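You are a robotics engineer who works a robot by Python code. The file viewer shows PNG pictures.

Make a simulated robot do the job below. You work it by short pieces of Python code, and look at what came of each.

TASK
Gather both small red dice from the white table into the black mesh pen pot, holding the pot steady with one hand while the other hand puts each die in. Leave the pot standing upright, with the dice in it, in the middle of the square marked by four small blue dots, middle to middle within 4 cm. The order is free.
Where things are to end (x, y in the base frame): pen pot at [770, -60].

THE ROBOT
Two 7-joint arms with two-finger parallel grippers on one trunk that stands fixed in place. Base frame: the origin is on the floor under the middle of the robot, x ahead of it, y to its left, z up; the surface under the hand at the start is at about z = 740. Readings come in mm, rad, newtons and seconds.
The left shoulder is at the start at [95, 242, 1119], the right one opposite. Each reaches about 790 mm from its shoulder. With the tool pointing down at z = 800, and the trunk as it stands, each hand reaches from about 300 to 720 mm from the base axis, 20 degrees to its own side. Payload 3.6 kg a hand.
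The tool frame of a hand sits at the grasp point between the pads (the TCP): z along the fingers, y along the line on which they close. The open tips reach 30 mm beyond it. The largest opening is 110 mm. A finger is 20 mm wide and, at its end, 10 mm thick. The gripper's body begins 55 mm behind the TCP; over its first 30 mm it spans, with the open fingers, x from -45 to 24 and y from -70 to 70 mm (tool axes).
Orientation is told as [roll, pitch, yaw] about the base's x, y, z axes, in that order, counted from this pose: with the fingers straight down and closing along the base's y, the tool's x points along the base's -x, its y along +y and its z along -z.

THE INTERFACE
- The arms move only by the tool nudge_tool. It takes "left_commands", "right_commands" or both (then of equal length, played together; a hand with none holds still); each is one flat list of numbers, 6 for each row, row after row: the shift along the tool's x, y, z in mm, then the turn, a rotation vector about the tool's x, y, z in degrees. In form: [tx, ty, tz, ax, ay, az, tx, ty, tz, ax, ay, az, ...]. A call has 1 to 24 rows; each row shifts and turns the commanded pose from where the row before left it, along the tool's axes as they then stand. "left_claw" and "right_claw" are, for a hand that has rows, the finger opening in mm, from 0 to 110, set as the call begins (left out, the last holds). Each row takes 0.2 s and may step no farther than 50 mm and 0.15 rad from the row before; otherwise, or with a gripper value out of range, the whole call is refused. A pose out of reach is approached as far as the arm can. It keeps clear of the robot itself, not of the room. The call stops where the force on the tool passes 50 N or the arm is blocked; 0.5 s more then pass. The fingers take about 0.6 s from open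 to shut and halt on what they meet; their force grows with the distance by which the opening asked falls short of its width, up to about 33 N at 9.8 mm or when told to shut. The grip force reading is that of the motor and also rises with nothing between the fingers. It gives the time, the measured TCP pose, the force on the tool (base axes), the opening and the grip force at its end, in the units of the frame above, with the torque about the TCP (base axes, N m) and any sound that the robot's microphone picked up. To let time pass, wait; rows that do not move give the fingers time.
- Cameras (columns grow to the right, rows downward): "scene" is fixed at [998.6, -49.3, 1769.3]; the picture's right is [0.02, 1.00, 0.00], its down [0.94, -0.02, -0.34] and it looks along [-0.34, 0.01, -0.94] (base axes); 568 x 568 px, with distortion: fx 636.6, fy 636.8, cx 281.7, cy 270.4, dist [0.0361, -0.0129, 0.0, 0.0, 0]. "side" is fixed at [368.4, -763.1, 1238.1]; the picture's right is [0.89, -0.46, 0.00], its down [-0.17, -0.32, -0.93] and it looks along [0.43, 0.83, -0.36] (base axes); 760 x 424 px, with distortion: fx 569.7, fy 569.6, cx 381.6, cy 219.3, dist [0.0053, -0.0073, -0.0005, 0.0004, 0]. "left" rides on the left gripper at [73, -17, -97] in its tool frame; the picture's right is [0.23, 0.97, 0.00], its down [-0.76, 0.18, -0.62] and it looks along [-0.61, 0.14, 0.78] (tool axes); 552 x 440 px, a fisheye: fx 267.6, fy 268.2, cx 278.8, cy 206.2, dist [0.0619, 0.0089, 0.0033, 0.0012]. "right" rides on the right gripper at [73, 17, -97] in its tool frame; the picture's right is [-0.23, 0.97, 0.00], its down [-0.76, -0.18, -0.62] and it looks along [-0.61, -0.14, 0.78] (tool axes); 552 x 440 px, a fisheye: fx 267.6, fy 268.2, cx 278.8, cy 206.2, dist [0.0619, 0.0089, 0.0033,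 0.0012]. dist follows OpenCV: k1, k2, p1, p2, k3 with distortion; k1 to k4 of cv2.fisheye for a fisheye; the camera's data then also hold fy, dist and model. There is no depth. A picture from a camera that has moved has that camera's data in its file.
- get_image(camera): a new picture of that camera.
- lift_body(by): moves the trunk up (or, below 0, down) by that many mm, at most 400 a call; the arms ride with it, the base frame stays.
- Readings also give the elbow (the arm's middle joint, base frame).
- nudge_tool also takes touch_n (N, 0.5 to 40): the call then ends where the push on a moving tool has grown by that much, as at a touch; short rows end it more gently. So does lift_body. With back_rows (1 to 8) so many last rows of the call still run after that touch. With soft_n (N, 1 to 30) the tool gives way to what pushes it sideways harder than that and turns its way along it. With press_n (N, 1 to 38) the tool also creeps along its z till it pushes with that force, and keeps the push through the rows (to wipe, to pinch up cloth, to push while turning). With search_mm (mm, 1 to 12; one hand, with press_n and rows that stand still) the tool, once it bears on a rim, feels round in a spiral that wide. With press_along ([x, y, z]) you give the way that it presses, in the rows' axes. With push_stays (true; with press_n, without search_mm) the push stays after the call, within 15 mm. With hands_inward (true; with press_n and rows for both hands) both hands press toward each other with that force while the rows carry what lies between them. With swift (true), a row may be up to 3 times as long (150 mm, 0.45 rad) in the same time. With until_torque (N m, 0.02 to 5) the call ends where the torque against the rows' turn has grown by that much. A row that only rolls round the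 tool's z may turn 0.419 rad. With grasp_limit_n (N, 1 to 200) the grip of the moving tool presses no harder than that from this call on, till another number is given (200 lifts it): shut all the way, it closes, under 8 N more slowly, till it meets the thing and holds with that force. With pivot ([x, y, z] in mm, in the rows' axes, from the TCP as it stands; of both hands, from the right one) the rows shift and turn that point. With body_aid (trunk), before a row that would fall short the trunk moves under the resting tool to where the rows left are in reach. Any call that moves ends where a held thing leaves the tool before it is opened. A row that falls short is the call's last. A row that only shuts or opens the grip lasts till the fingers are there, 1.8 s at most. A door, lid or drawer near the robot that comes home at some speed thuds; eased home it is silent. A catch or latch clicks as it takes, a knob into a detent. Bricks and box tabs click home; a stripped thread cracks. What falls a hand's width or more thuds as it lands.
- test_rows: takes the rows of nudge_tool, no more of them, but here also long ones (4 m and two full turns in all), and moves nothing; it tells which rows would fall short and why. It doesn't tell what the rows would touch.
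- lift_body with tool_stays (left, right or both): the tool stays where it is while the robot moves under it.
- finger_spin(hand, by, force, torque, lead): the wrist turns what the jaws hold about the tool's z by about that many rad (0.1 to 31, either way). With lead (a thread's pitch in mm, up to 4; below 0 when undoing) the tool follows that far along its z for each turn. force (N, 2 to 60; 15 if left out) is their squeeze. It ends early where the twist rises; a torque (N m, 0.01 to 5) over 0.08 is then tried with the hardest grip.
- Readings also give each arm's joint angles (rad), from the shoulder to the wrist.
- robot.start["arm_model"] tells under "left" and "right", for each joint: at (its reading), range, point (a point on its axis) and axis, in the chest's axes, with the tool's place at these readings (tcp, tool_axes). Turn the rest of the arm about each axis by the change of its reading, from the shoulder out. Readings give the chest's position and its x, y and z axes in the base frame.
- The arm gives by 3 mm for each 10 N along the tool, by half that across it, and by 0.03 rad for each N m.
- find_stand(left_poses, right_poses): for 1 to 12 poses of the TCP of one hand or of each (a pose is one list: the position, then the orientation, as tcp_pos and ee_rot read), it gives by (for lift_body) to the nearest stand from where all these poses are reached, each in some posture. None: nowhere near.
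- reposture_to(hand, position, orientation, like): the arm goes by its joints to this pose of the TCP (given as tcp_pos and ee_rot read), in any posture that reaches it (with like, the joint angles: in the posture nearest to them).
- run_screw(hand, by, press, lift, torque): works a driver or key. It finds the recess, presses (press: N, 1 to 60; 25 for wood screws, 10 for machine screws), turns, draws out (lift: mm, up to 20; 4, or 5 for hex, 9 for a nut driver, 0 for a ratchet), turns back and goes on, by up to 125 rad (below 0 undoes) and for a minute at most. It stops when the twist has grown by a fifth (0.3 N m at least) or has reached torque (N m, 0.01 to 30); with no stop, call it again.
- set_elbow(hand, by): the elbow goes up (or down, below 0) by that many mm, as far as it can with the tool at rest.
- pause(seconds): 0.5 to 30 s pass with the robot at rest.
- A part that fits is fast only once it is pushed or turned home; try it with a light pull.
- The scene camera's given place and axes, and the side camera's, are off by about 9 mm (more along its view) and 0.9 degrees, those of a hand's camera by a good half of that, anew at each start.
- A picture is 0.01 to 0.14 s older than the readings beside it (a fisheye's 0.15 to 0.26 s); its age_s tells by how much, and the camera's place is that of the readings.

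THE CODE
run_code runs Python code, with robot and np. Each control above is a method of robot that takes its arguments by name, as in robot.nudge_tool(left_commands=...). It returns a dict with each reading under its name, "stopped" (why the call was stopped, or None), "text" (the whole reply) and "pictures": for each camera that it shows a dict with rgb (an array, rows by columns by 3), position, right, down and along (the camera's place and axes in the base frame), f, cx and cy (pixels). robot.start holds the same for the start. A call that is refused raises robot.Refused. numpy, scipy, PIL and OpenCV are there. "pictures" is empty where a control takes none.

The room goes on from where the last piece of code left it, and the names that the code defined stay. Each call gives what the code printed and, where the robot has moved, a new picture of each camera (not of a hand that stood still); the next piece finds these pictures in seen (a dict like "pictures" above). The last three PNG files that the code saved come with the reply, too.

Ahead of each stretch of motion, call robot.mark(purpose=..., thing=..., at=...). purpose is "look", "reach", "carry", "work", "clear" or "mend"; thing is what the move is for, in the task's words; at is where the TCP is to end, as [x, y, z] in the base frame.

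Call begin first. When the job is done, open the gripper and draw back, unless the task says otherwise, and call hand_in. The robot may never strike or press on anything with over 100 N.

Request:
begin()

```text
The code runs in /workdir/runs/start0.
time_s: 0.0
left_tcp_pos: [548.3, 210.4, 1098.7]
left_ee_rot: [-0.001, -0.001, 0.0]
left_force: [0.3, 0.2, 0.4]
left_ft_torque: [-0.01, -0.01, 0.05]
left_gripper_width: 109.9
left_grip_force: 0.0
left_joint angles: [2.157, 0.641, -1.592, 1.478, 2.669, -2.257, 1.679]
left_elbow: [345.4, 404.1, 1215.2]
right_tcp_pos: [514.7, -258.9, 1157.4]
right_ee_rot: [-0.001, -0.001, 0.003]
right_force: [-0.4, 0.4, 0.3]
right_ft_torque: [-0.02, -0.01, 0.02]
right_gripper_width: 110.0
right_grip_force: 0.1
right_joint angles: [2.506, 0.735, -1.911, 1.517, 2.861, -2.203, 1.518]
right_elbow: [286.8, -430.5, 1277.6]
trunk travel left (down, up): [-236.0, 527.0]
chest position: [77.0, 0.1, 1122.3]
chest axes: [[0.9775, -0.0002, -0.2111], [0.0002, 1.0, 0.0], [0.2111, -0.0001, 0.9775]]
at 0 s; pictures: scene, right, left, side
```

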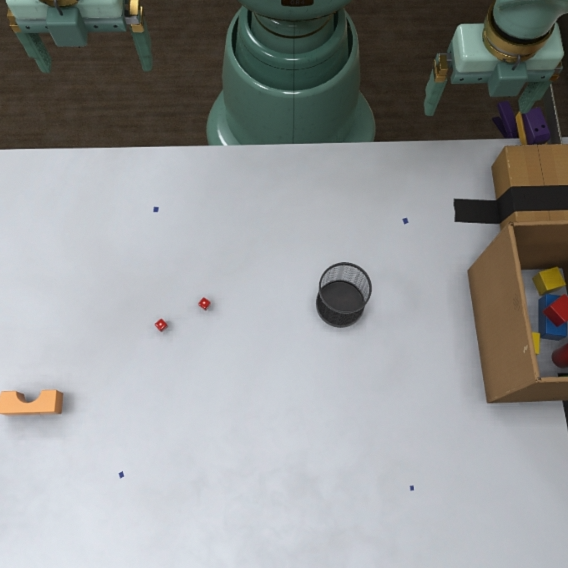

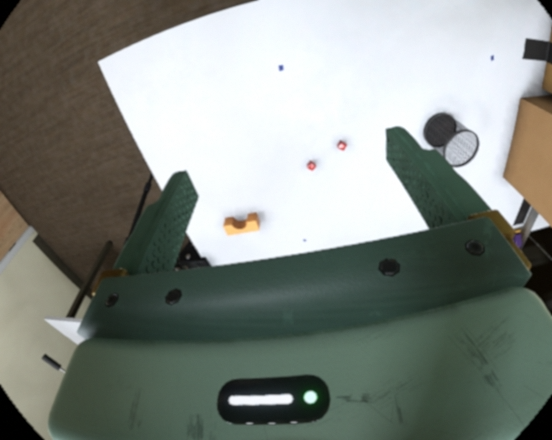

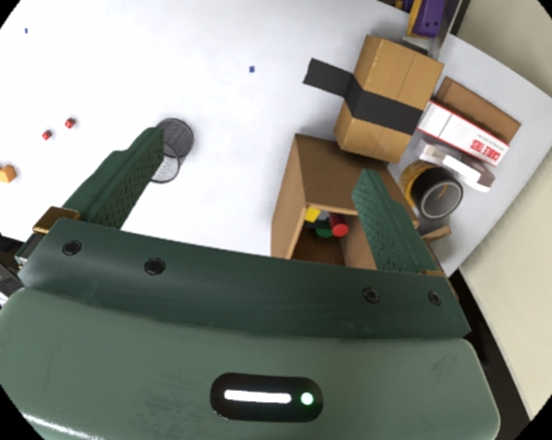

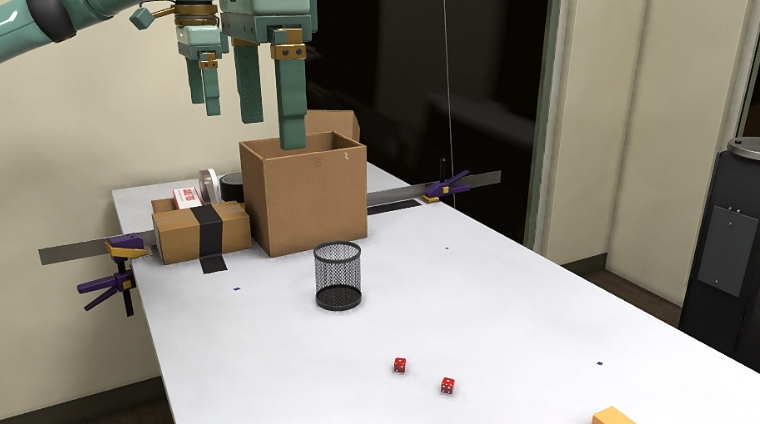

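```python
import cv2, json
from PIL import Image
P=robot.start['pictures']
for k,v in P.items():
    print(k,{a:(b if a!='rgb' else b.shape) for a,b in v.items()})
print(robot.start.keys())
print(json.dumps(robot.start['arm_model'],default=lambda x:np.asarray(x).tolist()))
def crop(pic,box,s,name):
    im=Image.fromarray(pic['rgb']).crop(box); im=im.resize((im.width*s,im.height*s),Image.BICUBIC); im.save(name)
crop(P['scene'],(130,230,400,360),5,'a.png')
crop(P['side'],(290,220,490,420),5,'b.png')
crop(P['right'],(270,40,510,190),5,'c.png')
```

```text
scene {'position': array([ 998.6,  -49.3, 1769.3]), 'right': array([0.0244, 0.9997, 0.    ]), 'down': array([ 0.9413, -0.023 , -0.3368]), 'along': array([-0.3367,  0.0082, -0.9416]), 'f': 636.6, 'cx': 281.7, 'cy': 270.4, 'fy': 636.8, 'dist': array([ 0.0361, -0.0129,  0.    ,  0.    ,  0.    ]), 'model': 'radial', 'age_s': 0.071, 'rgb': (568, 568, 3)}
right {'position': array([ 441.1, -242.7, 1253.9]), 'right': array([ 2.265e-01,  9.740e-01, -5.000e-04]), 'down': array([ 0.7606, -0.1766,  0.6248]), 'along': array([ 0.6084, -0.1419, -0.7808]), 'f': 267.6, 'cx': 278.8, 'cy': 206.2, 'fy': 268.2, 'dist': array([0.0619, 0.0089, 0.0033, 0.0012]), 'model': 'fisheye', 'age_s': 0.198, 'rgb': (440, 552, 3)}
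left {'position': array([ 473.2,  193.1, 1196.1]), 'right': array([-0.2269,  0.9739,  0.0015]), 'down': array([0.7622, 0.1766, 0.6227]), 'along': array([ 0.6062,  0.1425, -0.7825]), 'f': 267.6, 'cx': 278.8, 'cy': 206.2, 'fy': 268.2, 'dist': array([0.0619, 0.0089, 0.0033, 0.0012]), 'model': 'fisheye', 'age_s': 0.195, 'rgb': (440, 552, 3)}
side {'position': array([ 368.4, -763.1, 1238.1]), 'right': array([ 0.8869, -0.462 ,  0.    ]), 'down': array([-0.1672, -0.321 , -0.9322]), 'along': array([ 0.4306,  0.8268, -0.362 ]), 'f': 569.7, 'cx': 381.6, 'cy': 219.3, 'fy': 569.6, 'dist': array([ 0.0053, -0.0073, -0.0005,  0.0004,  0.    ]), 'model': 'radial', 'age_s': 0.056, 'rgb': (424, 760, 3)}
dict_keys(['stopped', 'text', 'time_s', 'left_tcp_pos', 'left_ee_rot', 'left_force', 'left_ft_torque', 'left_gripper_width', 'left_grip_force', 'left_joint angles', 'left_elbow', 'right_tcp_pos', 'right_ee_rot', 'right_force', 'right_ft_torque', 'right_gripper_width', 'right_grip_force', 'right_joint angles', 'right_elbow', 'trunk travel left (down, up)', 'chest position', 'chest axes', 'pictures', 'arm_model'])
{"left": {"at": [2.15775, 0.64106, -1.59244, 1.47829, 2.66826, -2.25706, 1.67918], "range": [[-1.15192, 2.96706], [-0.40143, 2.56563], [-2.56563, 2.56563], [0.03491, 2.51327], [-2.86234, 2.86234], [-2.86234, 2.86234], [-3.00197, 3.00197]], "point": [[19.2, 173.7, 0.1], [19.2, 241.7, 0.1], [81.7, 297.7, 41.7], [242.2, 405.0, 147.9], [312.7, 356.1, 192.5], [424.1, 210.6, 261.6], [435.7, 210.6, 207.9]], "axis": [[0.0, -1.0, 0.0], [-0.5543, 0.0, 0.8323], [-0.6671, -0.5981, -0.4442], [0.5434, 0.0173, -0.8393], [-0.5691, 0.7425, -0.3531], [-0.9471, 0.0937, 0.307], [-0.2112, -0.0001, 0.9774]], "slides": [false, false, false, false, false, false, false], "tcp": [464.3, 210.7, 75.9], "tool_axes":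 [[-0.9774, 0.0002, -0.2112], [0.0001, 1.0, 0.0001], [0.2112, 0.0001, -0.9774]]}, "right": {"at": [2.50682, 0.73426, -1.91183, 1.51739, 2.8599, -2.20261, 1.51826], "range": [[-1.15192, 2.96706], [-0.40143, 2.56563], [-2.56563, 2.56563], [0.03491, 2.51327], [-2.86234, 2.86234], [-2.86234, 2.86234], [-3.00197, 3.00197]], "point": [[19.2, -173.7, 0.2], [19.2, -241.7, 0.2], [60.4, -304.4, 56.1], [175.2, -430.3, 195.8], [248.4, -389.8, 244.3], [378.8, -260.0, 311.3], [390.6, -260.1, 257.5]], "axis": [[0.0, -1.0, 0.0], [0.8056, 0.0, -0.5925], [0.4398, -0.67, 0.5981], [-0.6265, 0.2482, 0.7388], [0.6661, 0.6628, 0.3421], [0.9517, -0.045, -0.3037], [0.2137, -0.0013, -0.9769]], "slides": [false, false, false, false, false, false, false], "tcp": [419.4, -260.3, 125.6], "tool_axes": [[-0.9769, -0.0013, -0.2137], [-0.001, 1.0, -0.0016], [0.2137, -0.0013, -0.9769]]}}
at 0 s; pictures: a.png, b.png, c.png
```

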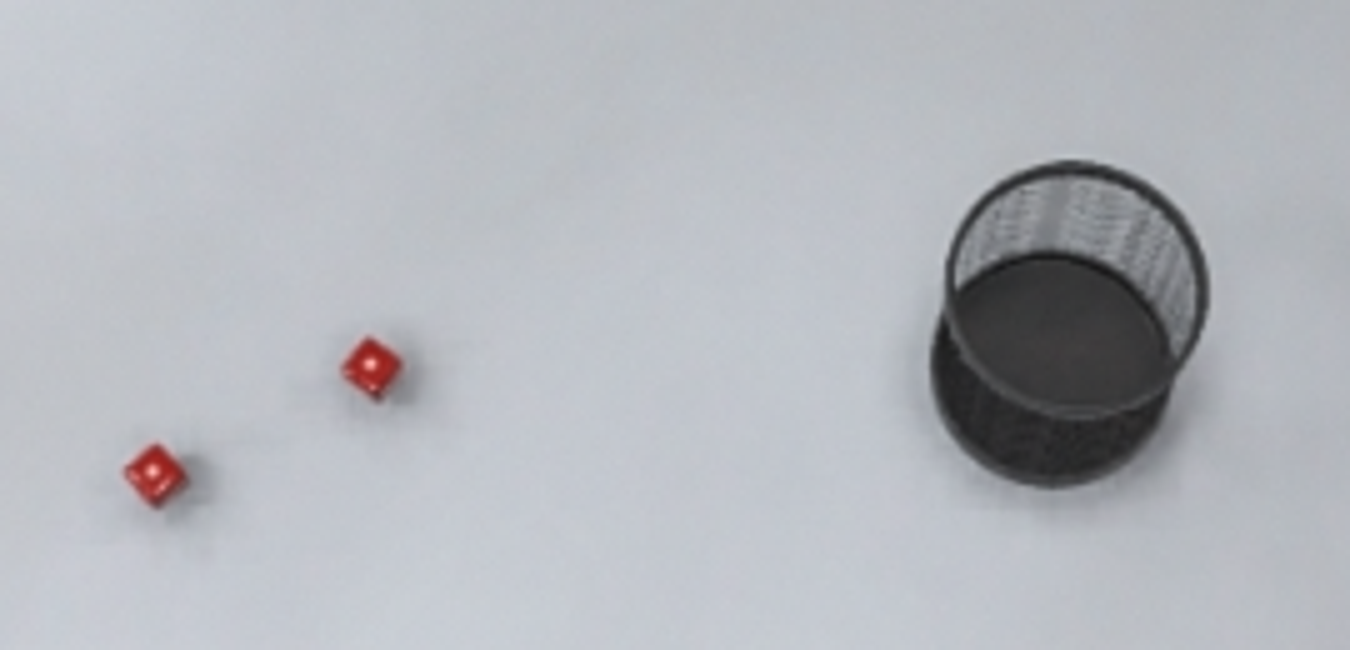

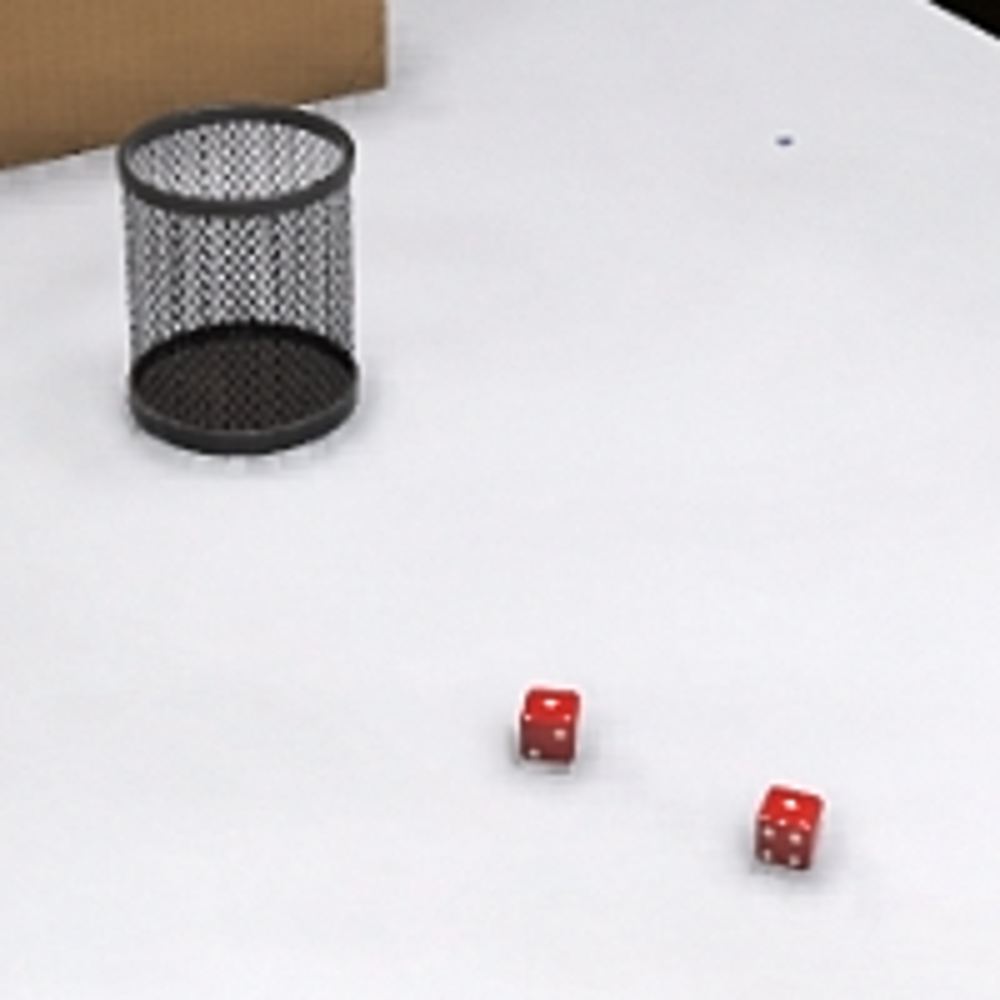

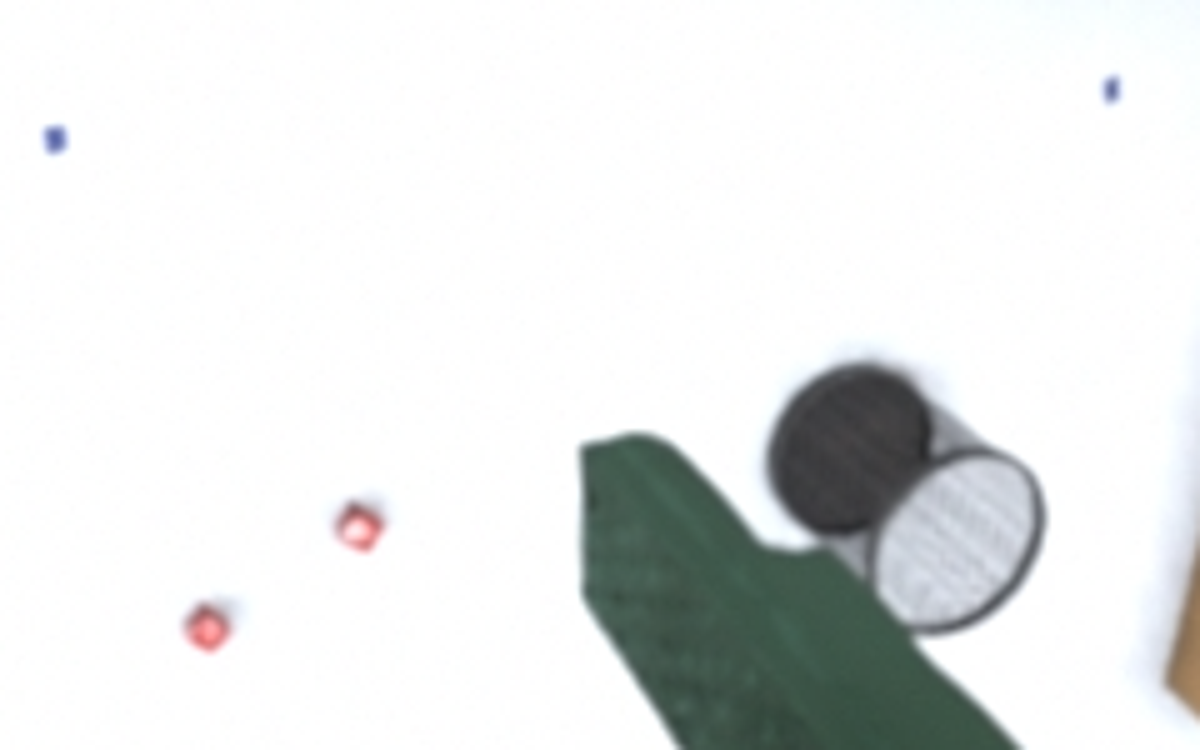

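```python
from scipy.spatial.transform import Rotation as Rot, Slerp
from scipy.optimize import least_squares
np.set_printoptions(precision=2,suppress=True,linewidth=160)
def Kof(p): return np.array([[p['f'],0,p['cx']],[0,p['fy'],p['cy']],[0,0,1.]])
def Rof(p):
    M=np.array([p['right'],p['down'],p['along']]).T
    u,s,vt=np.linalg.svd(M); return u@vt
def proj(p,X):
    X=np.atleast_2d(np.asarray(X,float)); Xc=(X-p['position'])@Rof(p)
    if p['model']=='fisheye':
        uv,_=cv2.fisheye.projectPoints(Xc.reshape(-1,1,3),np.zeros(3),np.zeros(3),Kof(p),np.asarray(p['dist'],float))
    else:
        uv,_=cv2.projectPoints(Xc.reshape(-1,1,3),np.zeros(3),np.zeros(3),Kof(p),np.asarray(p['dist'],float))
    return uv.reshape(-1,2)
def ray(p,uv):
    uv=np.asarray(uv,float).reshape(1,1,2)
    if p['model']=='fisheye': n=cv2.fisheye.undistortPoints(uv,Kof(p),np.asarray(p['dist'],float))
    else: n=cv2.undistortPoints(uv,Kof(p),np.asarray(p['dist'],float))
    d=Rof(p)@np.array([*n.ravel(),1]); return d/np.linalg.norm(d)
def onz(p,uv,z):
    d=ray(p,uv); return p['position']+d*(z-p['position'][2])/d[2]
def blob(p,uv,kind,r=9):
    im=p['rgb'].astype(float); u,v=int(uv[0]),int(uv[1])
    u0,v0=max(u-r,0),max(v-r,0)
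    s=im[v0:v+r+1,u0:u+r+1]
    if kind=='red': w=s[...,0]-(s[...,1]+s[...,2])/2
    else: w=-(s[...,0]+s[...,1])/2
    w=w-np.median(w); 
    if kind=='red':
        from scipy.ndimage import binary_fill_holes
        w=cv2.resize(w,None,fx=8,fy=8,interpolation=cv2.INTER_CUBIC)
        m=(w>0.4*w.max()).astype(np.uint8); pts=cv2.convexHull(cv2.findNonZero(m)); M=cv2.moments(pts)
        return np.array([(M['m10']/M['m00']+.5)/8-.5+u0,(M['m01']/M['m00']+.5)/8-.5+v0])
    w=np.clip(w-0.25*w.max(),0,None); yy,xx=np.mgrid[:w.shape[0],:w.shape[1]]
    return np.array([(w*xx).sum()/w.sum()+u0,(w*yy).sum()/w.sum()+v0])
obs0={'scene':{'d1':(156,209),'d2':(405,221),'d3':(121,475),'d4':(412,488),'A':(204,303),'B':(161,325)},
'side':{'d2':(237,289),'d3':(600,363),'d4':(447,248),'A':(400,365),'B':(447,385)},
'right':{'d1':(281,68),'d2':(492,58),'d3':(304,240),'A':(342,145),'B':(311,165)},
'left':{'d1':(26,31),'d2':(252,69),'A':(70,123),'B':(46,135)}}
O={}
for c,o in obs0.items():
    for n,uv in o.items():
        b=blob(P[c],uv,'red' if n in 'AB' else 'dark',12 if n in 'AB' else 6); O[(c,n)]=b
        print(c,n,b,onz(P[c],b,748 if n in 'AB' else 740))
print(onz(P['scene'],(130+1077/5-.5,230+289/5-.5),835),onz(P['scene'],(130+1052/5-.5,230+368/5-.5),745))
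print(onz(P['side'],(290+237/5-.5,220+156/5-.5),835),onz(P['side'],(290+245/5-.5,220+388/5-.5),745))
print(onz(P['right'],(270+957/5-.5,40+541/5-.5),835),onz(P['right'],(270+850/5-.5,40+448/5-.5),745))
```

```text
scene d1 [155.51 209.01] [ 509.38 -261.47  740.  ]
scene d2 [405.01 220.41] [542.25 179.41 740.  ]
scene d3 [121.   474.29] [ 956.29 -294.72  740.  ]
scene d4 [411.55 487.64] [986.58 148.83 740.  ]
scene A [203.89 302.87] [ 687.86 -171.89  748.  ]
scene B [160.5 324.3] [ 722.98 -242.78  748.  ]
side d2 [236.29 288.48] [561.36 186.12 740.  ]
side d3 [599.41 363.01] [ 975.05 -288.09  740.  ]
side d4 [446.51 247.89] [1006.03  160.6   740.  ]
side A [399.82 362.92] [ 710.56 -162.96  748.  ]
side B [447.69 382.78] [ 746.37 -232.84  748.  ]
right d1 [280.59  67.37] [ 525.49 -259.22  740.  ]
right d2 [491.91  57.45] [558.73 181.56 740.  ]
right d3 [304.19 239.83] [ 972.64 -294.8   740.  ]
right A [341.83 145.6 ] [ 706.76 -168.73  748.  ]
right B [311.12 165.93] [ 741.93 -240.55  748.  ]
left d1 [25.87 30.3 ] [ 526.41 -276.88  740.  ]
left d2 [251.47  68.92] [558.17 167.78 740.  ]
left A [ 68.51 123.7 ] [ 708.71 -189.75  748.  ]
left B [ 45.27 135.69] [ 744.79 -262.84  748.  ]
[694.57  55.69 835.  ] [692.93  55.8  745.  ]
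[711.48  61.24 835.  ] [711.71  61.11 745.  ]
[706.35  56.97 835.  ] [706.86  57.16 745.  ]
at 0 s; pictures: none, as the robot has not moved
```

```python
crop(P['side'],(110,0,340,160),5,'a.png')
crop(P['scene'],(400,0,568,140),7,'b.png')
crop(P['left'],(120,100,220,200),8,'c.png')
```

```text
at 0 s; pictures: a.png, b.png, c.png
```

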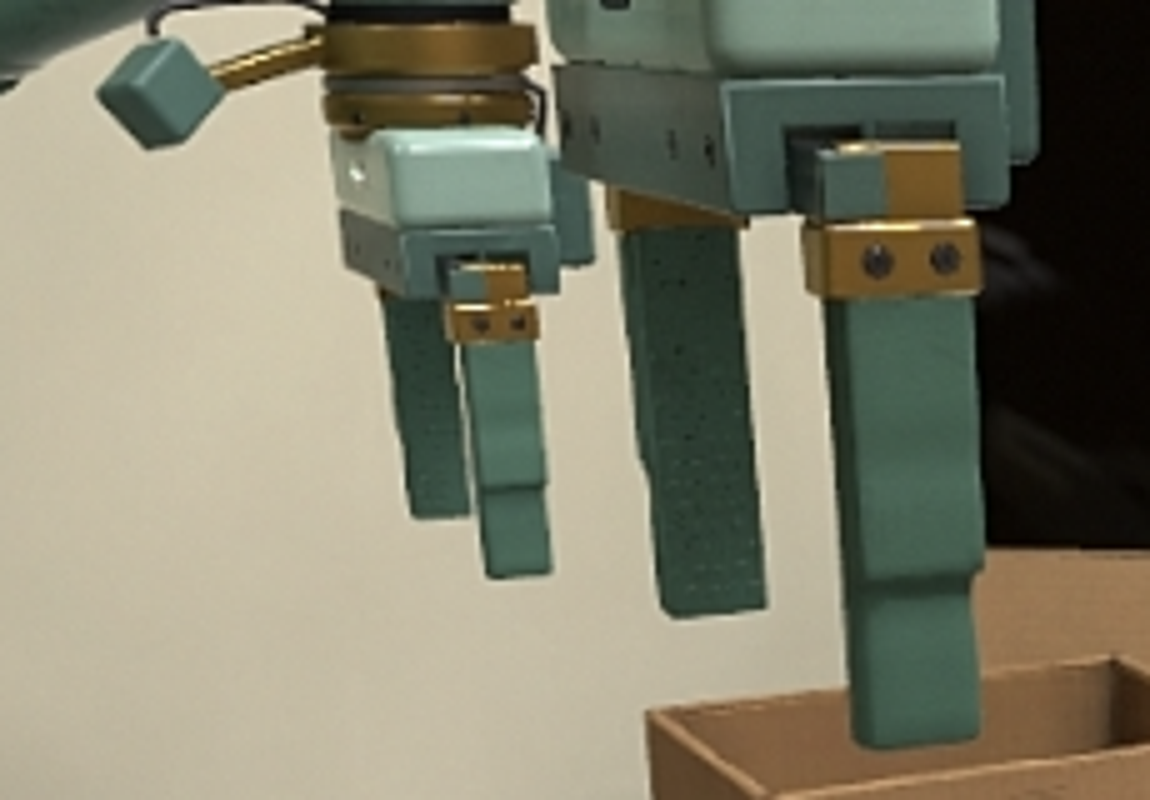

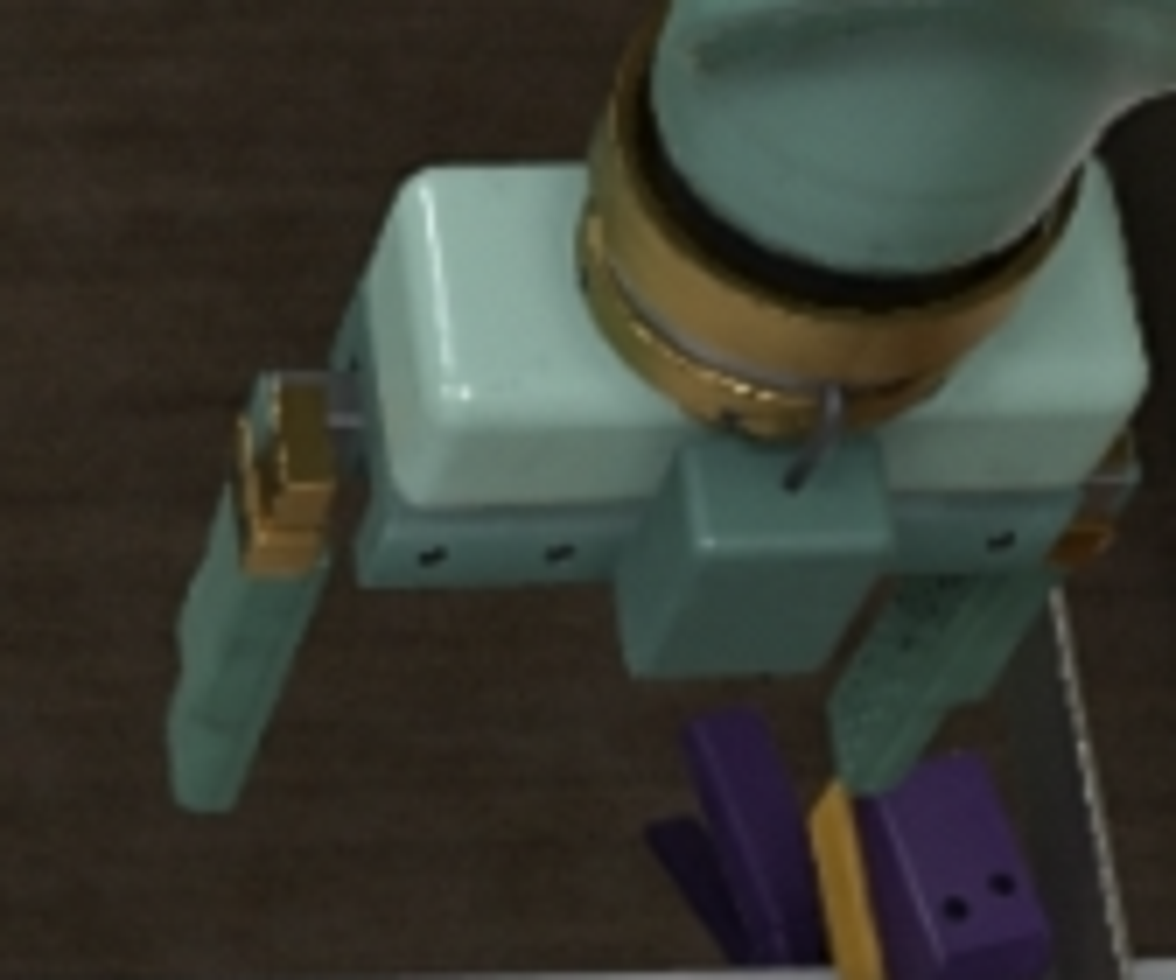

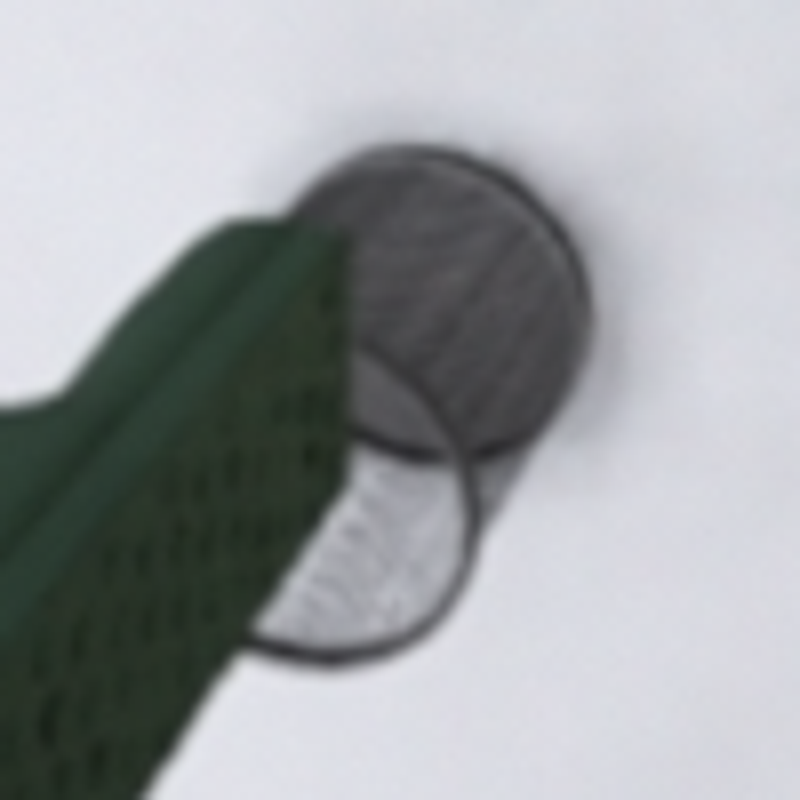

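```python
R0=np.diag([-1.,1,-1])
def Rtool(rpy): return Rot.from_euler('xyz',rpy).as_matrix()@R0
def rpy_of(R): return Rot.from_matrix(R@R0.T).as_euler('xyz')
def pose(r,h): return np.array(r[h+'_tcp_pos'],float),Rtool(r[h+'_ee_rot'])
S=robot.start
def overlay(pic,box,s,pts,name,col=(255,0,255)):
    im=Image.fromarray(pic['rgb']).crop(box); im=np.array(im.resize((im.width*s,im.height*s),Image.BICUBIC))
    for u,v in proj(pic,pts):
        if abs(u)<5000 and abs(v)<5000: cv2.circle(im,(int(round((u+.5-box[0])*s)),int(round((v+.5-box[1])*s))),2,col,-1)
    Image.fromarray(im).save(name)
def tips(r,h):
    p,R=pose(r,h); w=r[h+'_gripper_width']/2
    return np.array([p+R@np.array([x,s*(w+t),30]) for s in(-1,1) for t in (0,10) for x in(-10,10)])
overlay(P['side'],(170,80,330,170),7,np.vstack([tips(S,'left'),tips(S,'right')]),'a.png')
overlay(P['right'],(140,110,440,230),4,tips(S,'right'),'b.png')
overlay(P['left'],(110,110,410,230),4,tips(S,'left'),'c.png')
for h in('left','right'):
    p,R=pose(S,h); print(h,R.T@(P[h]['position']-p)); print(proj(P[h],tips(S,h))); print(proj(P['scene'],tips(S,h)))
```

```text
left [ 75.   -17.4  -97.46]
[[180.03 169.12]
 [181.02 137.33]
 [163.51 166.22]
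 [163.3  134.43]
 [360.81 203.43]
 [374.16 176.9 ]
 [374.73 206.27]
 [388.65 180.47]]
[[434.77 125.75]
 [433.17 112.16]
 [426.87 125.94]
 [425.33 112.35]
 [521.85 123.57]
 [519.53 109.99]
 [529.79 123.37]
 [527.42 109.78]]
right [ 73.45  16.32 -96.59]
[[196.72 201.81]
 [183.14 174.94]
 [182.65 204.77]
 [168.49 178.65]
 [379.53 166.31]
 [378.55 134.07]
 [396.16 163.35]
 [396.38 131.12]]
[[ 49.28  82.06]
 [ 50.79  67.94]
 [ 40.77  82.2 ]
 [ 42.34  68.07]
 [142.42  80.47]
 [143.13  66.41]
 [150.84  80.31]
 [151.48  66.26]]
at 0 s; pictures: a.png, b.png, c.png
```

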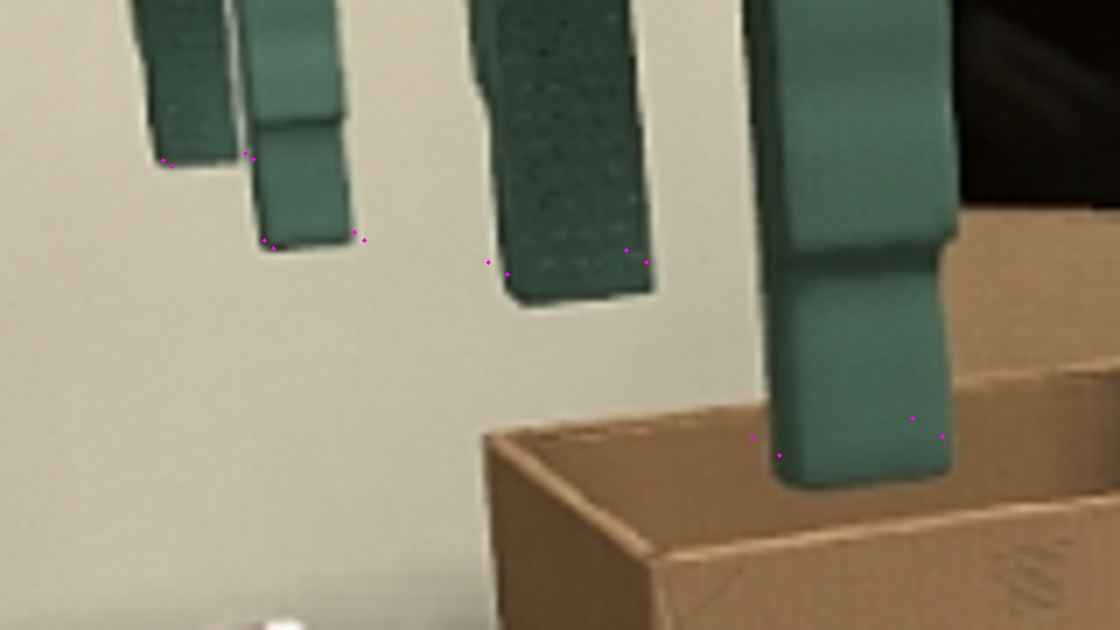

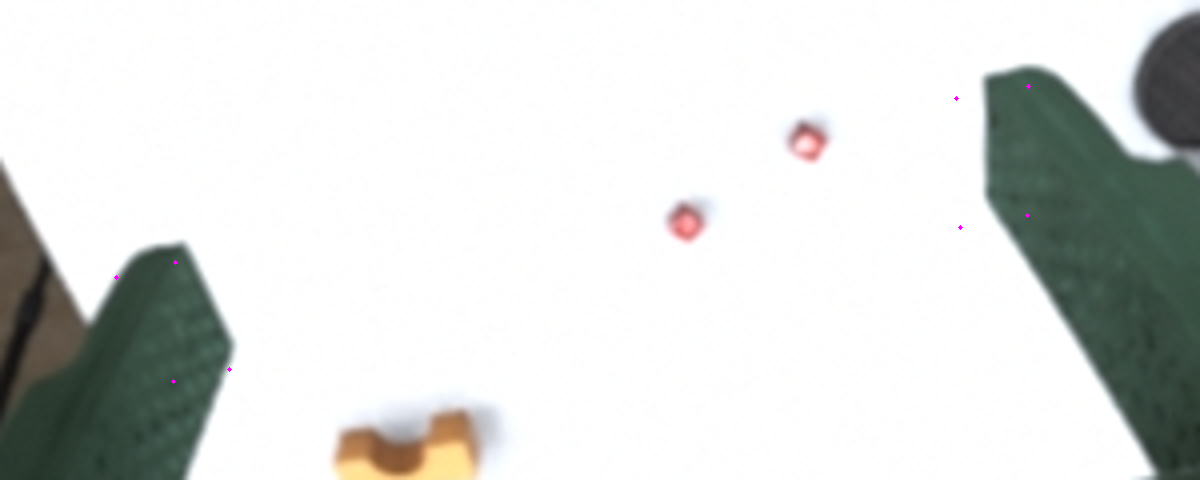

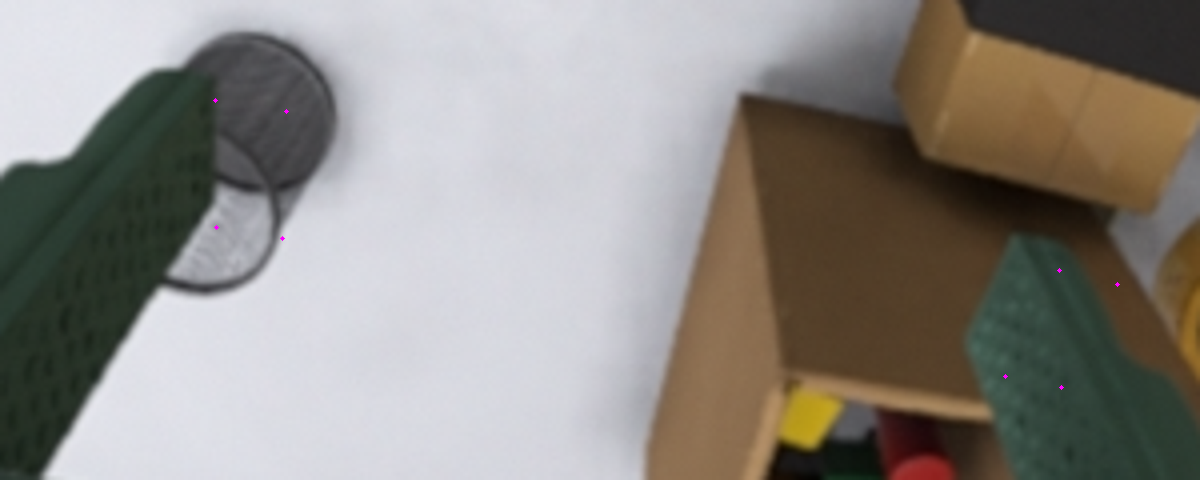

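```python
CAMS=['scene','side','left','right']
def c2p(o,s,uv): return np.array([o[0]+uv[0]/s-.5,o[1]+uv[1]/s-.5])
def tp(r,h,v):
    p,R=pose(r,h); return p+R@np.array(v,float)
known=[]
for v,uv in [((-10,-55,30),(234,346)),((10,-55,30),(185,242)),((-10,55,30),(987,197)),((10,55,30),(984,75))]: known.append(('right',P['right'],tp(S,'right',v),c2p((140,110),4,uv),1.5))
for v,uv in [((-10,-55,30),(215,204)),((10,-55,30),(215,75)),((-10,55,30),(965,340)),((10,55,30),(1011,234))]: known.append(('left',P['left'],tp(S,'left',v),c2p((110,110),4,uv),1.5))
for h,v,uv in [('left',(-10,55,30),(238,160)),('left',(10,55,30),(166,167)),('left',(-10,-64,30),(353,243)),('left',(10,-64,30),(268,251)),('right',(-10,55,30),(654,292)),('right',(10,55,30),(521,306)),('right',(-10,-64,30),(951,474)),('right',(10,-64,30),(796,492))]: known.append(('side',P['side'],tp(S,h,v),c2p((170,80),7,uv),1.2))
for h,v,uv in [('left',(-10,-55,30),(234,811)),('left',(-10,55,30),(838,792))]: known.append(('scene',P['scene'],tp(S,h,v),c2p((400,0),7,uv),1.2))
known+= [('scene',P['scene'],tp(S,'right',(-10,-55,30)),np.array([49,71.5]),1.5),('scene',P['scene'],tp(S,'right',(-10,55,30)),np.array([142.5,70]),1.5)]
OBS=[(c,P[c],n,uv,0.35 if n[0]=='d' else 0.5) for (c,n),uv in O.items() if not (c=='side' and n in 'AB')]
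OBS+=[('side',P['side'],'A',c2p((290,220),5,(550,726)),0.6),('side',P['side'],'B',c2p((290,220),5,(788,828)),0.6)]
OBS+=[('scene',P['scene'],'top',c2p((130,230),5,(1077,289)),.6),('scene',P['scene'],'bot',c2p((130,230),5,(1052,368)),.6),
('side',P['side'],'top',c2p((290,220),5,(237,158)),.6),('side',P['side'],'bot',c2p((290,220),5,(245,388)),.6),
('right',P['right'],'top',c2p((270,40),5,(957,541)),.8),('right',P['right'],'bot',c2p((270,40),5,(850,448)),.8)]
def corr(pic,c6):
    R=Rof(pic); q=dict(pic); q['position']=pic['position']+R@c6[:3]
    R2=R@Rot.from_rotvec(np.radians(c6[3:])).as_matrix(); q['right'],q['down'],q['along']=R2.T; return q
def unpack(x):
    C={c:x[6*i:6*i+6] for i,c in enumerate(CAMS)}; y=x[24:]; zt=y[0]
    X={n:np.array([y[1+2*i],y[2+2*i],zt+(8 if n in 'AB' else 0)]) for i,n in enumerate(['d1','d2','d3','d4','A','B'])}
    X['bot']=np.array([y[13],y[14],zt+4]); X['top']=np.array([y[13],y[14],y[15]])
    return C,X
def res(x):
    C,X=unpack(x); r=[]
    for c,p,n,uv,s in OBS: r+=list((proj(corr(p,C[c]),X[n])[0]-uv)/s)
    for c,p,Xk,uv,s in known: r+=list((proj(corr(p,C[c]),Xk)[0]-uv)/s)
    for c in CAMS:
        k=1 if c in('scene','side') else .6
        r+=list(C[c][:3]/(k*np.array([5,5,8])))+list(C[c][3:]/(k*.55))
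    r.append((x[24]-740)/4)
    r+=list((np.mean([X['d%d'%i][:2] for i in(1,2,3,4)],0)-[770,-60])/4)
    return np.array(r)
x0=np.r_[np.zeros(24),740,525,-260,558,180,972,-294,1003,150,707,-169,742,-240,707,57,833]
sol=least_squares(res,x0,loss='soft_l1',f_scale=2); C,X=unpack(sol.x)
print(C);print(X);print(res(sol.x)); print(np.sqrt(np.diag(np.linalg.inv(sol.jac.T@sol.jac)))[24:])
def ring(c,r,z,n=24): return np.array([[c[0]+r*np.cos(a),c[1]+r*np.sin(a),z] for a in np.linspace(0,2*np.pi,n,endpoint=False)])
def cube(c,yaw,s=16):
    Rz=Rot.from_euler('z',yaw,degrees=True).as_matrix()
    return np.array([c+Rz@np.array([i,j,k])*s/2 for i in(-1,1) for j in(-1,1) for k in(-1,1)])
zt=sol.x[24]
pts=np.vstack([ring(X['top'],40,X['top'][2]+3),ring(X['top'],40,zt),cube(X['A'],-35),cube(X['B'],-45)])
overlay(corr(P['scene'],C['scene']),(140,250,390,340),6,pts,'a.png',(0,255,0))
overlay(corr(P['side'],C['side']),(290,220,490,420),5,pts,'b.png',(0,255,0))
```

```text
{'scene': array([ 1.06,  5.45, -7.13, -0.62, -0.  ,  0.  ]), 'side': array([-4.22, -7.09, -6.83, -0.41,  0.41,  0.04]), 'left': array([7.22, 4.77, 5.13, 0.12, 0.3 , 0.28]), 'right': array([-3.29,  2.89,  3.34,  0.03,  0.28,  0.11])}
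{'d1': array([ 529.03, -260.25,  742.11]), 'd2': array([561.47, 179.49, 742.11]), 'd3': array([ 974.89, -294.95,  742.11]), 'd4': array([1005.28,  149.91,  742.11]), 'A': array([ 707.63, -171.22,  750.11]), 'B': array([ 742.4 , -242.04,  750.11]), 'bot': array([711.6 ,  56.35, 746.11]), 'top': array([711.6 ,  56.35, 835.34])}
[ 0.26 -0.36 -0.08 -0.72 -0.41 -0.12 -0.01 -0.08  0.02  1.1   0.15  0.85 -0.04 -0.19 -0.26  0.1   0.14 -0.15  0.62  0.15 -0.03 -0.28  0.55  0.84 -0.99 -1.17
 -0.52 -1.3  -1.56  0.22 -0.21  0.88  1.12 -0.76  1.31 -0.96  0.28 -0.19  0.62  0.22 -0.1  -0.31 -0.06  0.11 -0.1   0.47 -0.5  -0.05  0.21  0.88  0.2   0.76
  0.62  0.77 -0.32 -0.47 -0.46  1.14 -0.37 -0.59  0.05  0.21  0.04 -0.32 -0.24  0.69  0.79 -0.43  0.86  0.26 -0.36  0.22  0.56  0.31 -0.07  0.33 -0.   -0.35
 -0.5  -0.4   0.14 -0.28 -0.47 -0.06  0.06  0.02  0.35  0.45  0.5   0.06 -0.11  0.02  0.21  1.09 -0.89 -1.13 -0.    0.   -0.84 -1.42 -0.85 -0.75  0.74  0.07
  2.41  1.59  1.07  0.35  0.92  0.84 -1.1   0.96  0.7   0.09  0.86  0.32  0.53 -0.58  0.89]
[1.58 1.05 1.04 0.91 0.97 1.72 1.44 1.71 1.35 1.09 1.03 1.19 1.14 1.   0.99 1.6 ]
at 0 s; pictures: a.png, b.png
```

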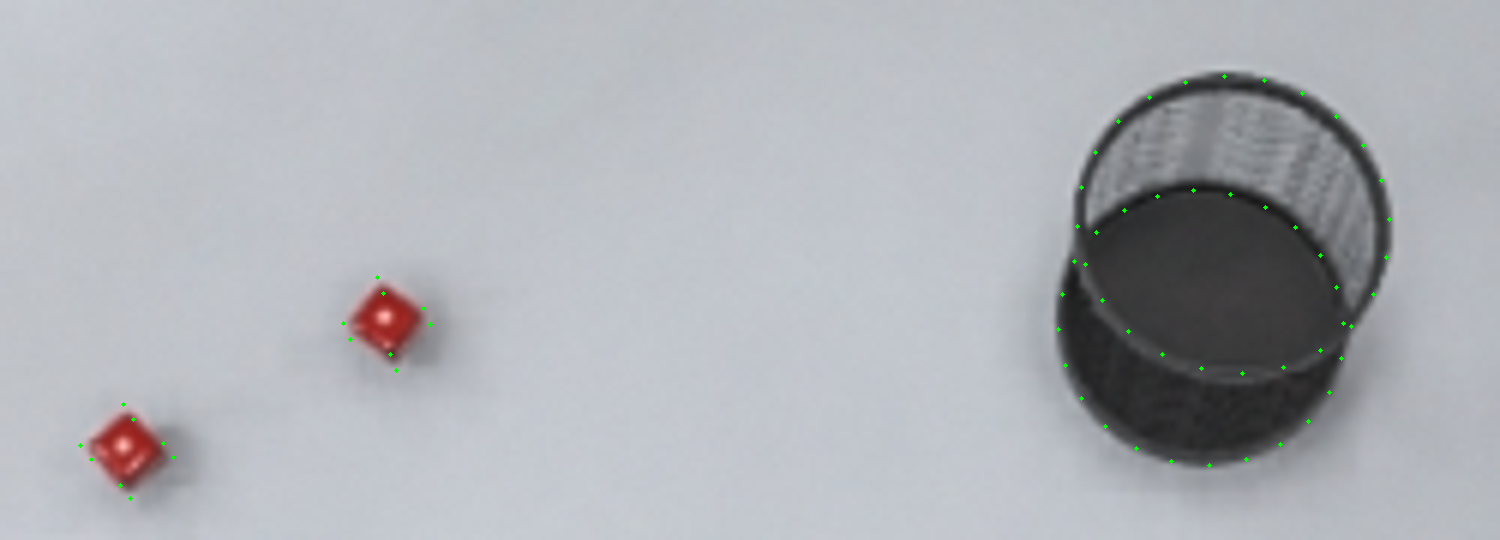

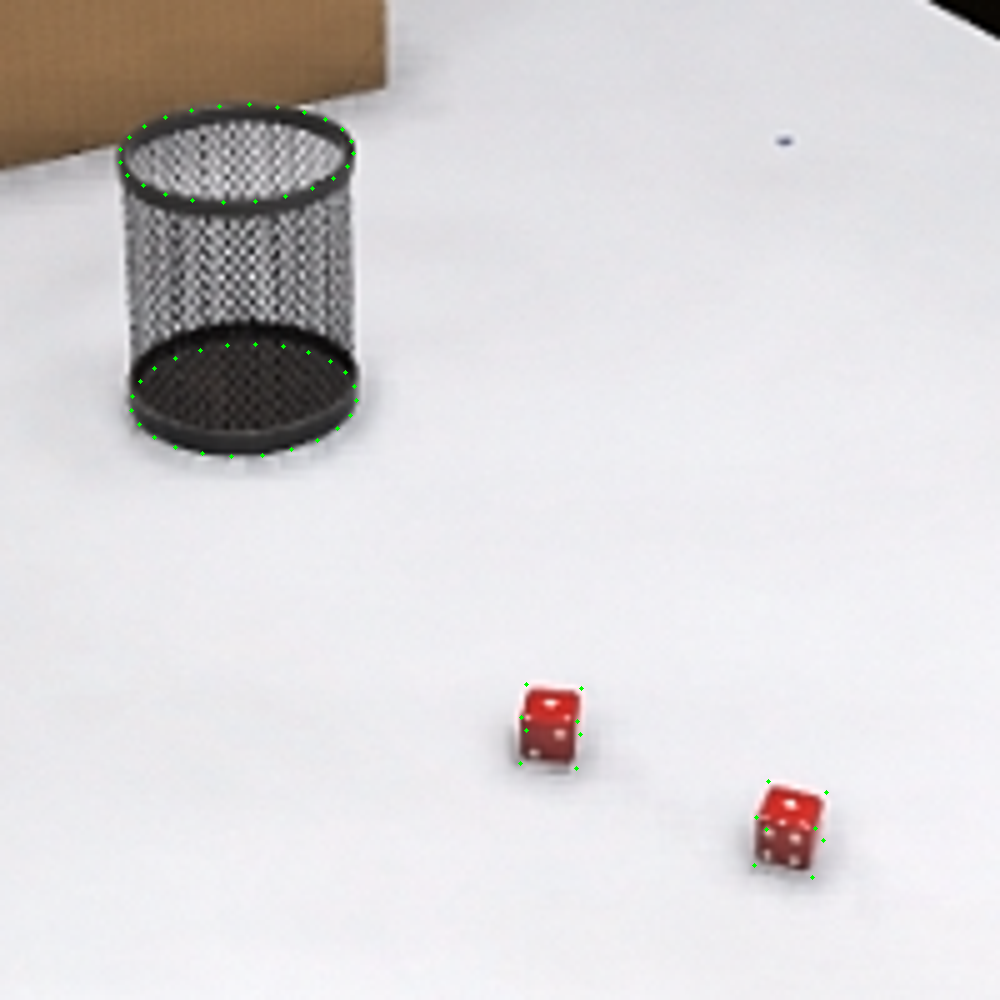

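```python
pot=X['top'][:2].copy(); A=X['A'].copy(); B=X['B'].copy()
goal=np.mean([X['d%d'%i][:2] for i in(1,2,3,4)],0); print(goal)
sc=corr(P['scene'],C['scene']); sd=corr(P['side'],C['side'])
def tri(ps):
    M=np.zeros((3,3));b=np.zeros(3)
    for p,uv in ps:
        d=ray(p,uv); Q=np.eye(3)-np.outer(d,d); M+=Q;b+=Q@p['position']
    return np.linalg.solve(M,b)
print('box',tri([(sc,(468,271)),(sd,(270,257))]),tri([(sc,(487,403)),(sd,(367,238))]),tri([(sc,(511,223)),(sd,(265,158))]),tri([(sc,(538,380)),(sd,(366,145))]))
print('small box',onz(sd,(164,264),742),onz(sd,(251,248),742),onz(sc,(492,166),742))
def Rdown(yaw): return Rtool([0,0,np.radians(yaw)])
def Rside(az,t,up):
    az,t=np.radians([az,t]); z=np.array([np.cos(az)*np.cos(t),np.sin(az)*np.cos(t),-np.sin(t)])
    y=np.array([-np.sin(az),np.cos(az),0])*(-1 if up else 1); return np.array([np.cross(y,z),y,z]).T
def pl(p,R): return [float(v) for v in np.r_[p,rpy_of(R)]]
rp=[pl([*A[:2],775],Rdown(55)),pl([*B[:2],775],Rdown(45)),pl([*pot,797],Rdown(50)),pl([*pot,900],Rdown(50))]
for i,q in enumerate([rp,rp[:1],rp[1:2],rp[2:],[pl([*goal,797],Rdown(50))]]):
    print(i,robot.find_stand(right_poses=q)['text'])
for up,t in((1,15),(0,30)):
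    R=Rside(-45,t,up)
    print(up,robot.find_stand(left_poses=[pl(np.r_[pot,787]-12*R[:,2],R),pl(np.r_[goal,787]-12*R[:,2],R)],right_poses=rp)['text'])
```

```text
[767.67 -56.45]
box [657.87 278.97 742.46] [881.02 282.31 739.22] [661.47 279.24 952.81] [879.81 282.56 952.07]
small box [459.67 347.88 742.  ] [635.5  342.98 742.  ] [459.21 345.54 742.  ]
0 by: None
1 by: -200.0
2 by: -200.0
3 by: None
4 by: None
1 by: None
0 by: None
at 0 s; pictures: scene, side
```

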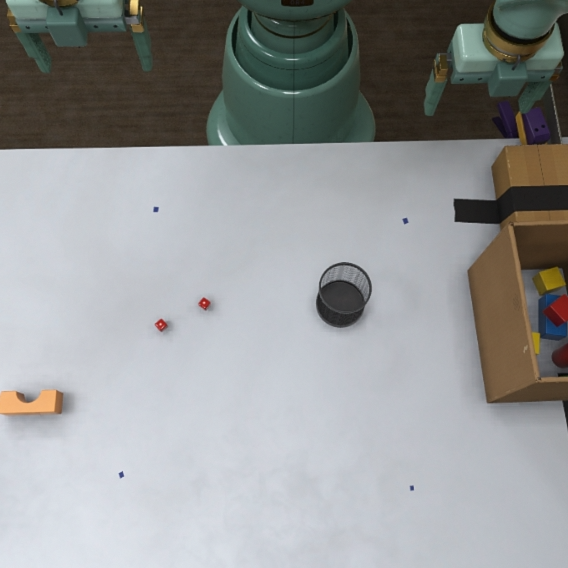

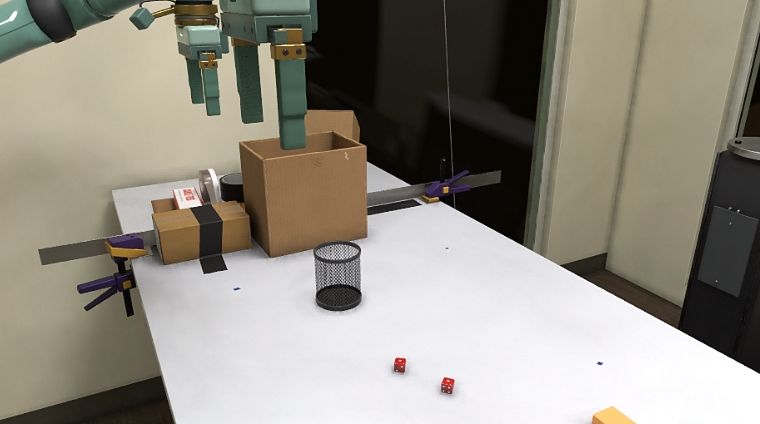

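```python
def Rlean(yaw,lean): return Rside(yaw,90-lean,0)
for x in range(600,800,20):
    print(x,robot.find_stand(right_poses=[pl([x,-242,775],Rdown(45))])['text'],end=' | ')
print()
for name,c in(('pot',pot),('goal',goal)):
  for lean in(10,15,20,25,30):
    R=Rlean(40,lean); f=np.r_[R[:2,2]/np.linalg.norm(R[:2,2]),0]
    tipin=np.r_[c,785]+f*12
    print(name,lean,robot.find_stand(right_poses=[pl(tipin-30*R[:,2],R),pl(tipin-110*R[:,2],R)])['text'])
for lean in(0,10,20,30):
    R=Rlean(45,lean); print('B',lean,robot.find_stand(right_poses=[pl(B-25*R[:,2],R),pl(B-25*R[:,2]+[0,0,70],R)])['text'])
for up,t in((1,15),(0,30)):
  for az in(-15,-30,-45):
    R=Rside(az,t,up)
    print(up,az,robot.find_stand(left_poses=[pl(np.r_[pot,787]-12*R[:,2],R),pl(np.r_[goal,787]-12*R[:,2],R)])['text'])
def rows_between(p0,Ra,poses):
    out=[]
    for p,R in poses:
        out+=list(Ra.T@(p-p0))+list(np.degrees(Rot.from_matrix(Ra.T@R).as_rotvec())); p0,Ra=p,R
    return [float(v) for v in out]
for up,t in((1,15),(0,30)):
    R=Rside(-35,t,up)
    r=robot.test_rows(left_commands=rows_between(*pose(S,'left'),[(np.r_[pot,787]-100*R[:,2],R),(np.r_[pot,787]-12*R[:,2],R)])); print(r)
```

```text
600 by: -100.0 | 620 by: -100.0 | 640 by: -200.0 | 660 by: -200.0 | 680 by: -200.0 | 700 by: -200.0 | 720 by: -200.0 | 740 by: -200.0 | 760 by: None | 780 by: None | 
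pot 10 by: None
pot 15 by: -200.0
pot 20 by: -200.0
pot 25 by: -200.0
pot 30 by: -200.0
goal 10 by: None
goal 15 by: None
goal 20 by: -200.0
goal 25 by: -200.0
goal 30 by: -200.0
B 0 by: -200.0
B 10 by: -200.0
B 20 by: -200.0
B 30 by: -200.0
1 -15 by: -200.0
1 -30 by: -200.0
1 -45 by: -200.0
0 -15 by: -200.0
0 -30 by: -200.0
0 -45 by: -200.0
{'stopped': None, 'text': 'every row is in reach', 'every row is in reach': '', 'pictures': {}}
{'stopped': None, 'text': 'every row is in reach', 'every row is in reach': '', 'pictures': {}}
at 0 s; pictures: scene, side
```

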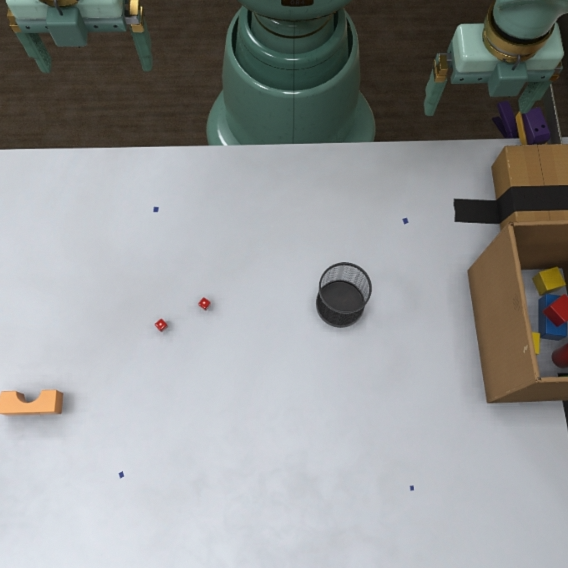

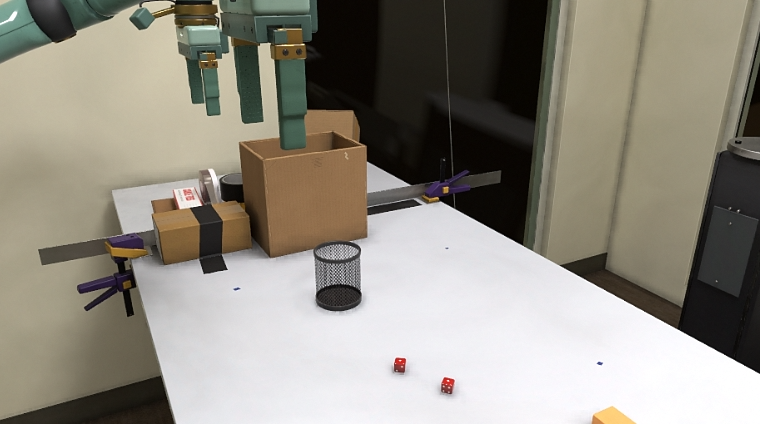

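```python
robot.mark(purpose="reach",thing="pen pot",at=[548,210,929])
r=robot.lift_body(by=-170); print(r['text']); S1=r
```

```text
time_s: 2.6
left_tcp_pos: [545.6, 210.6, 930.3]
left_ee_rot: [0.001, -0.002, 0.0]
left_force: [-0.9, 0.6, 0.3]
left_ft_torque: [0.01, -0.02, 0.01]
left_gripper_width: 109.9
left_grip_force: 0.0
left_joint angles: [2.63, 0.773, -1.812, 1.82, 2.724, -2.044, 1.7]
left_elbow: [371.4, 440.2, 1076.7]
right_tcp_pos: [582.6, -262.1, 899.0]
right_ee_rot: [-0.004, 0.198, 0.002]
right_force: [0.1, 0.0, -0.3]
right_ft_torque: [0.01, -0.03, -0.03]
right_gripper_width: 110.0
right_grip_force: 0.1
right_joint angles: [2.585, 0.738, -1.984, 1.548, 2.857, -2.143, 1.475]
right_elbow: [386.4, -429.5, 1069.4]
trunk travel left (down, up): [-66.0, 697.0]
chest position: [152.2, 1.5, 952.8]
chest axes: [[0.9056, 0.0, -0.424], [0.0, 1.0, -0.0001], [0.424, 0.0001, 0.9056]]
the right hand was carried 68.0 mm aside
at 3 s; pictures: scene, right, left, side
```

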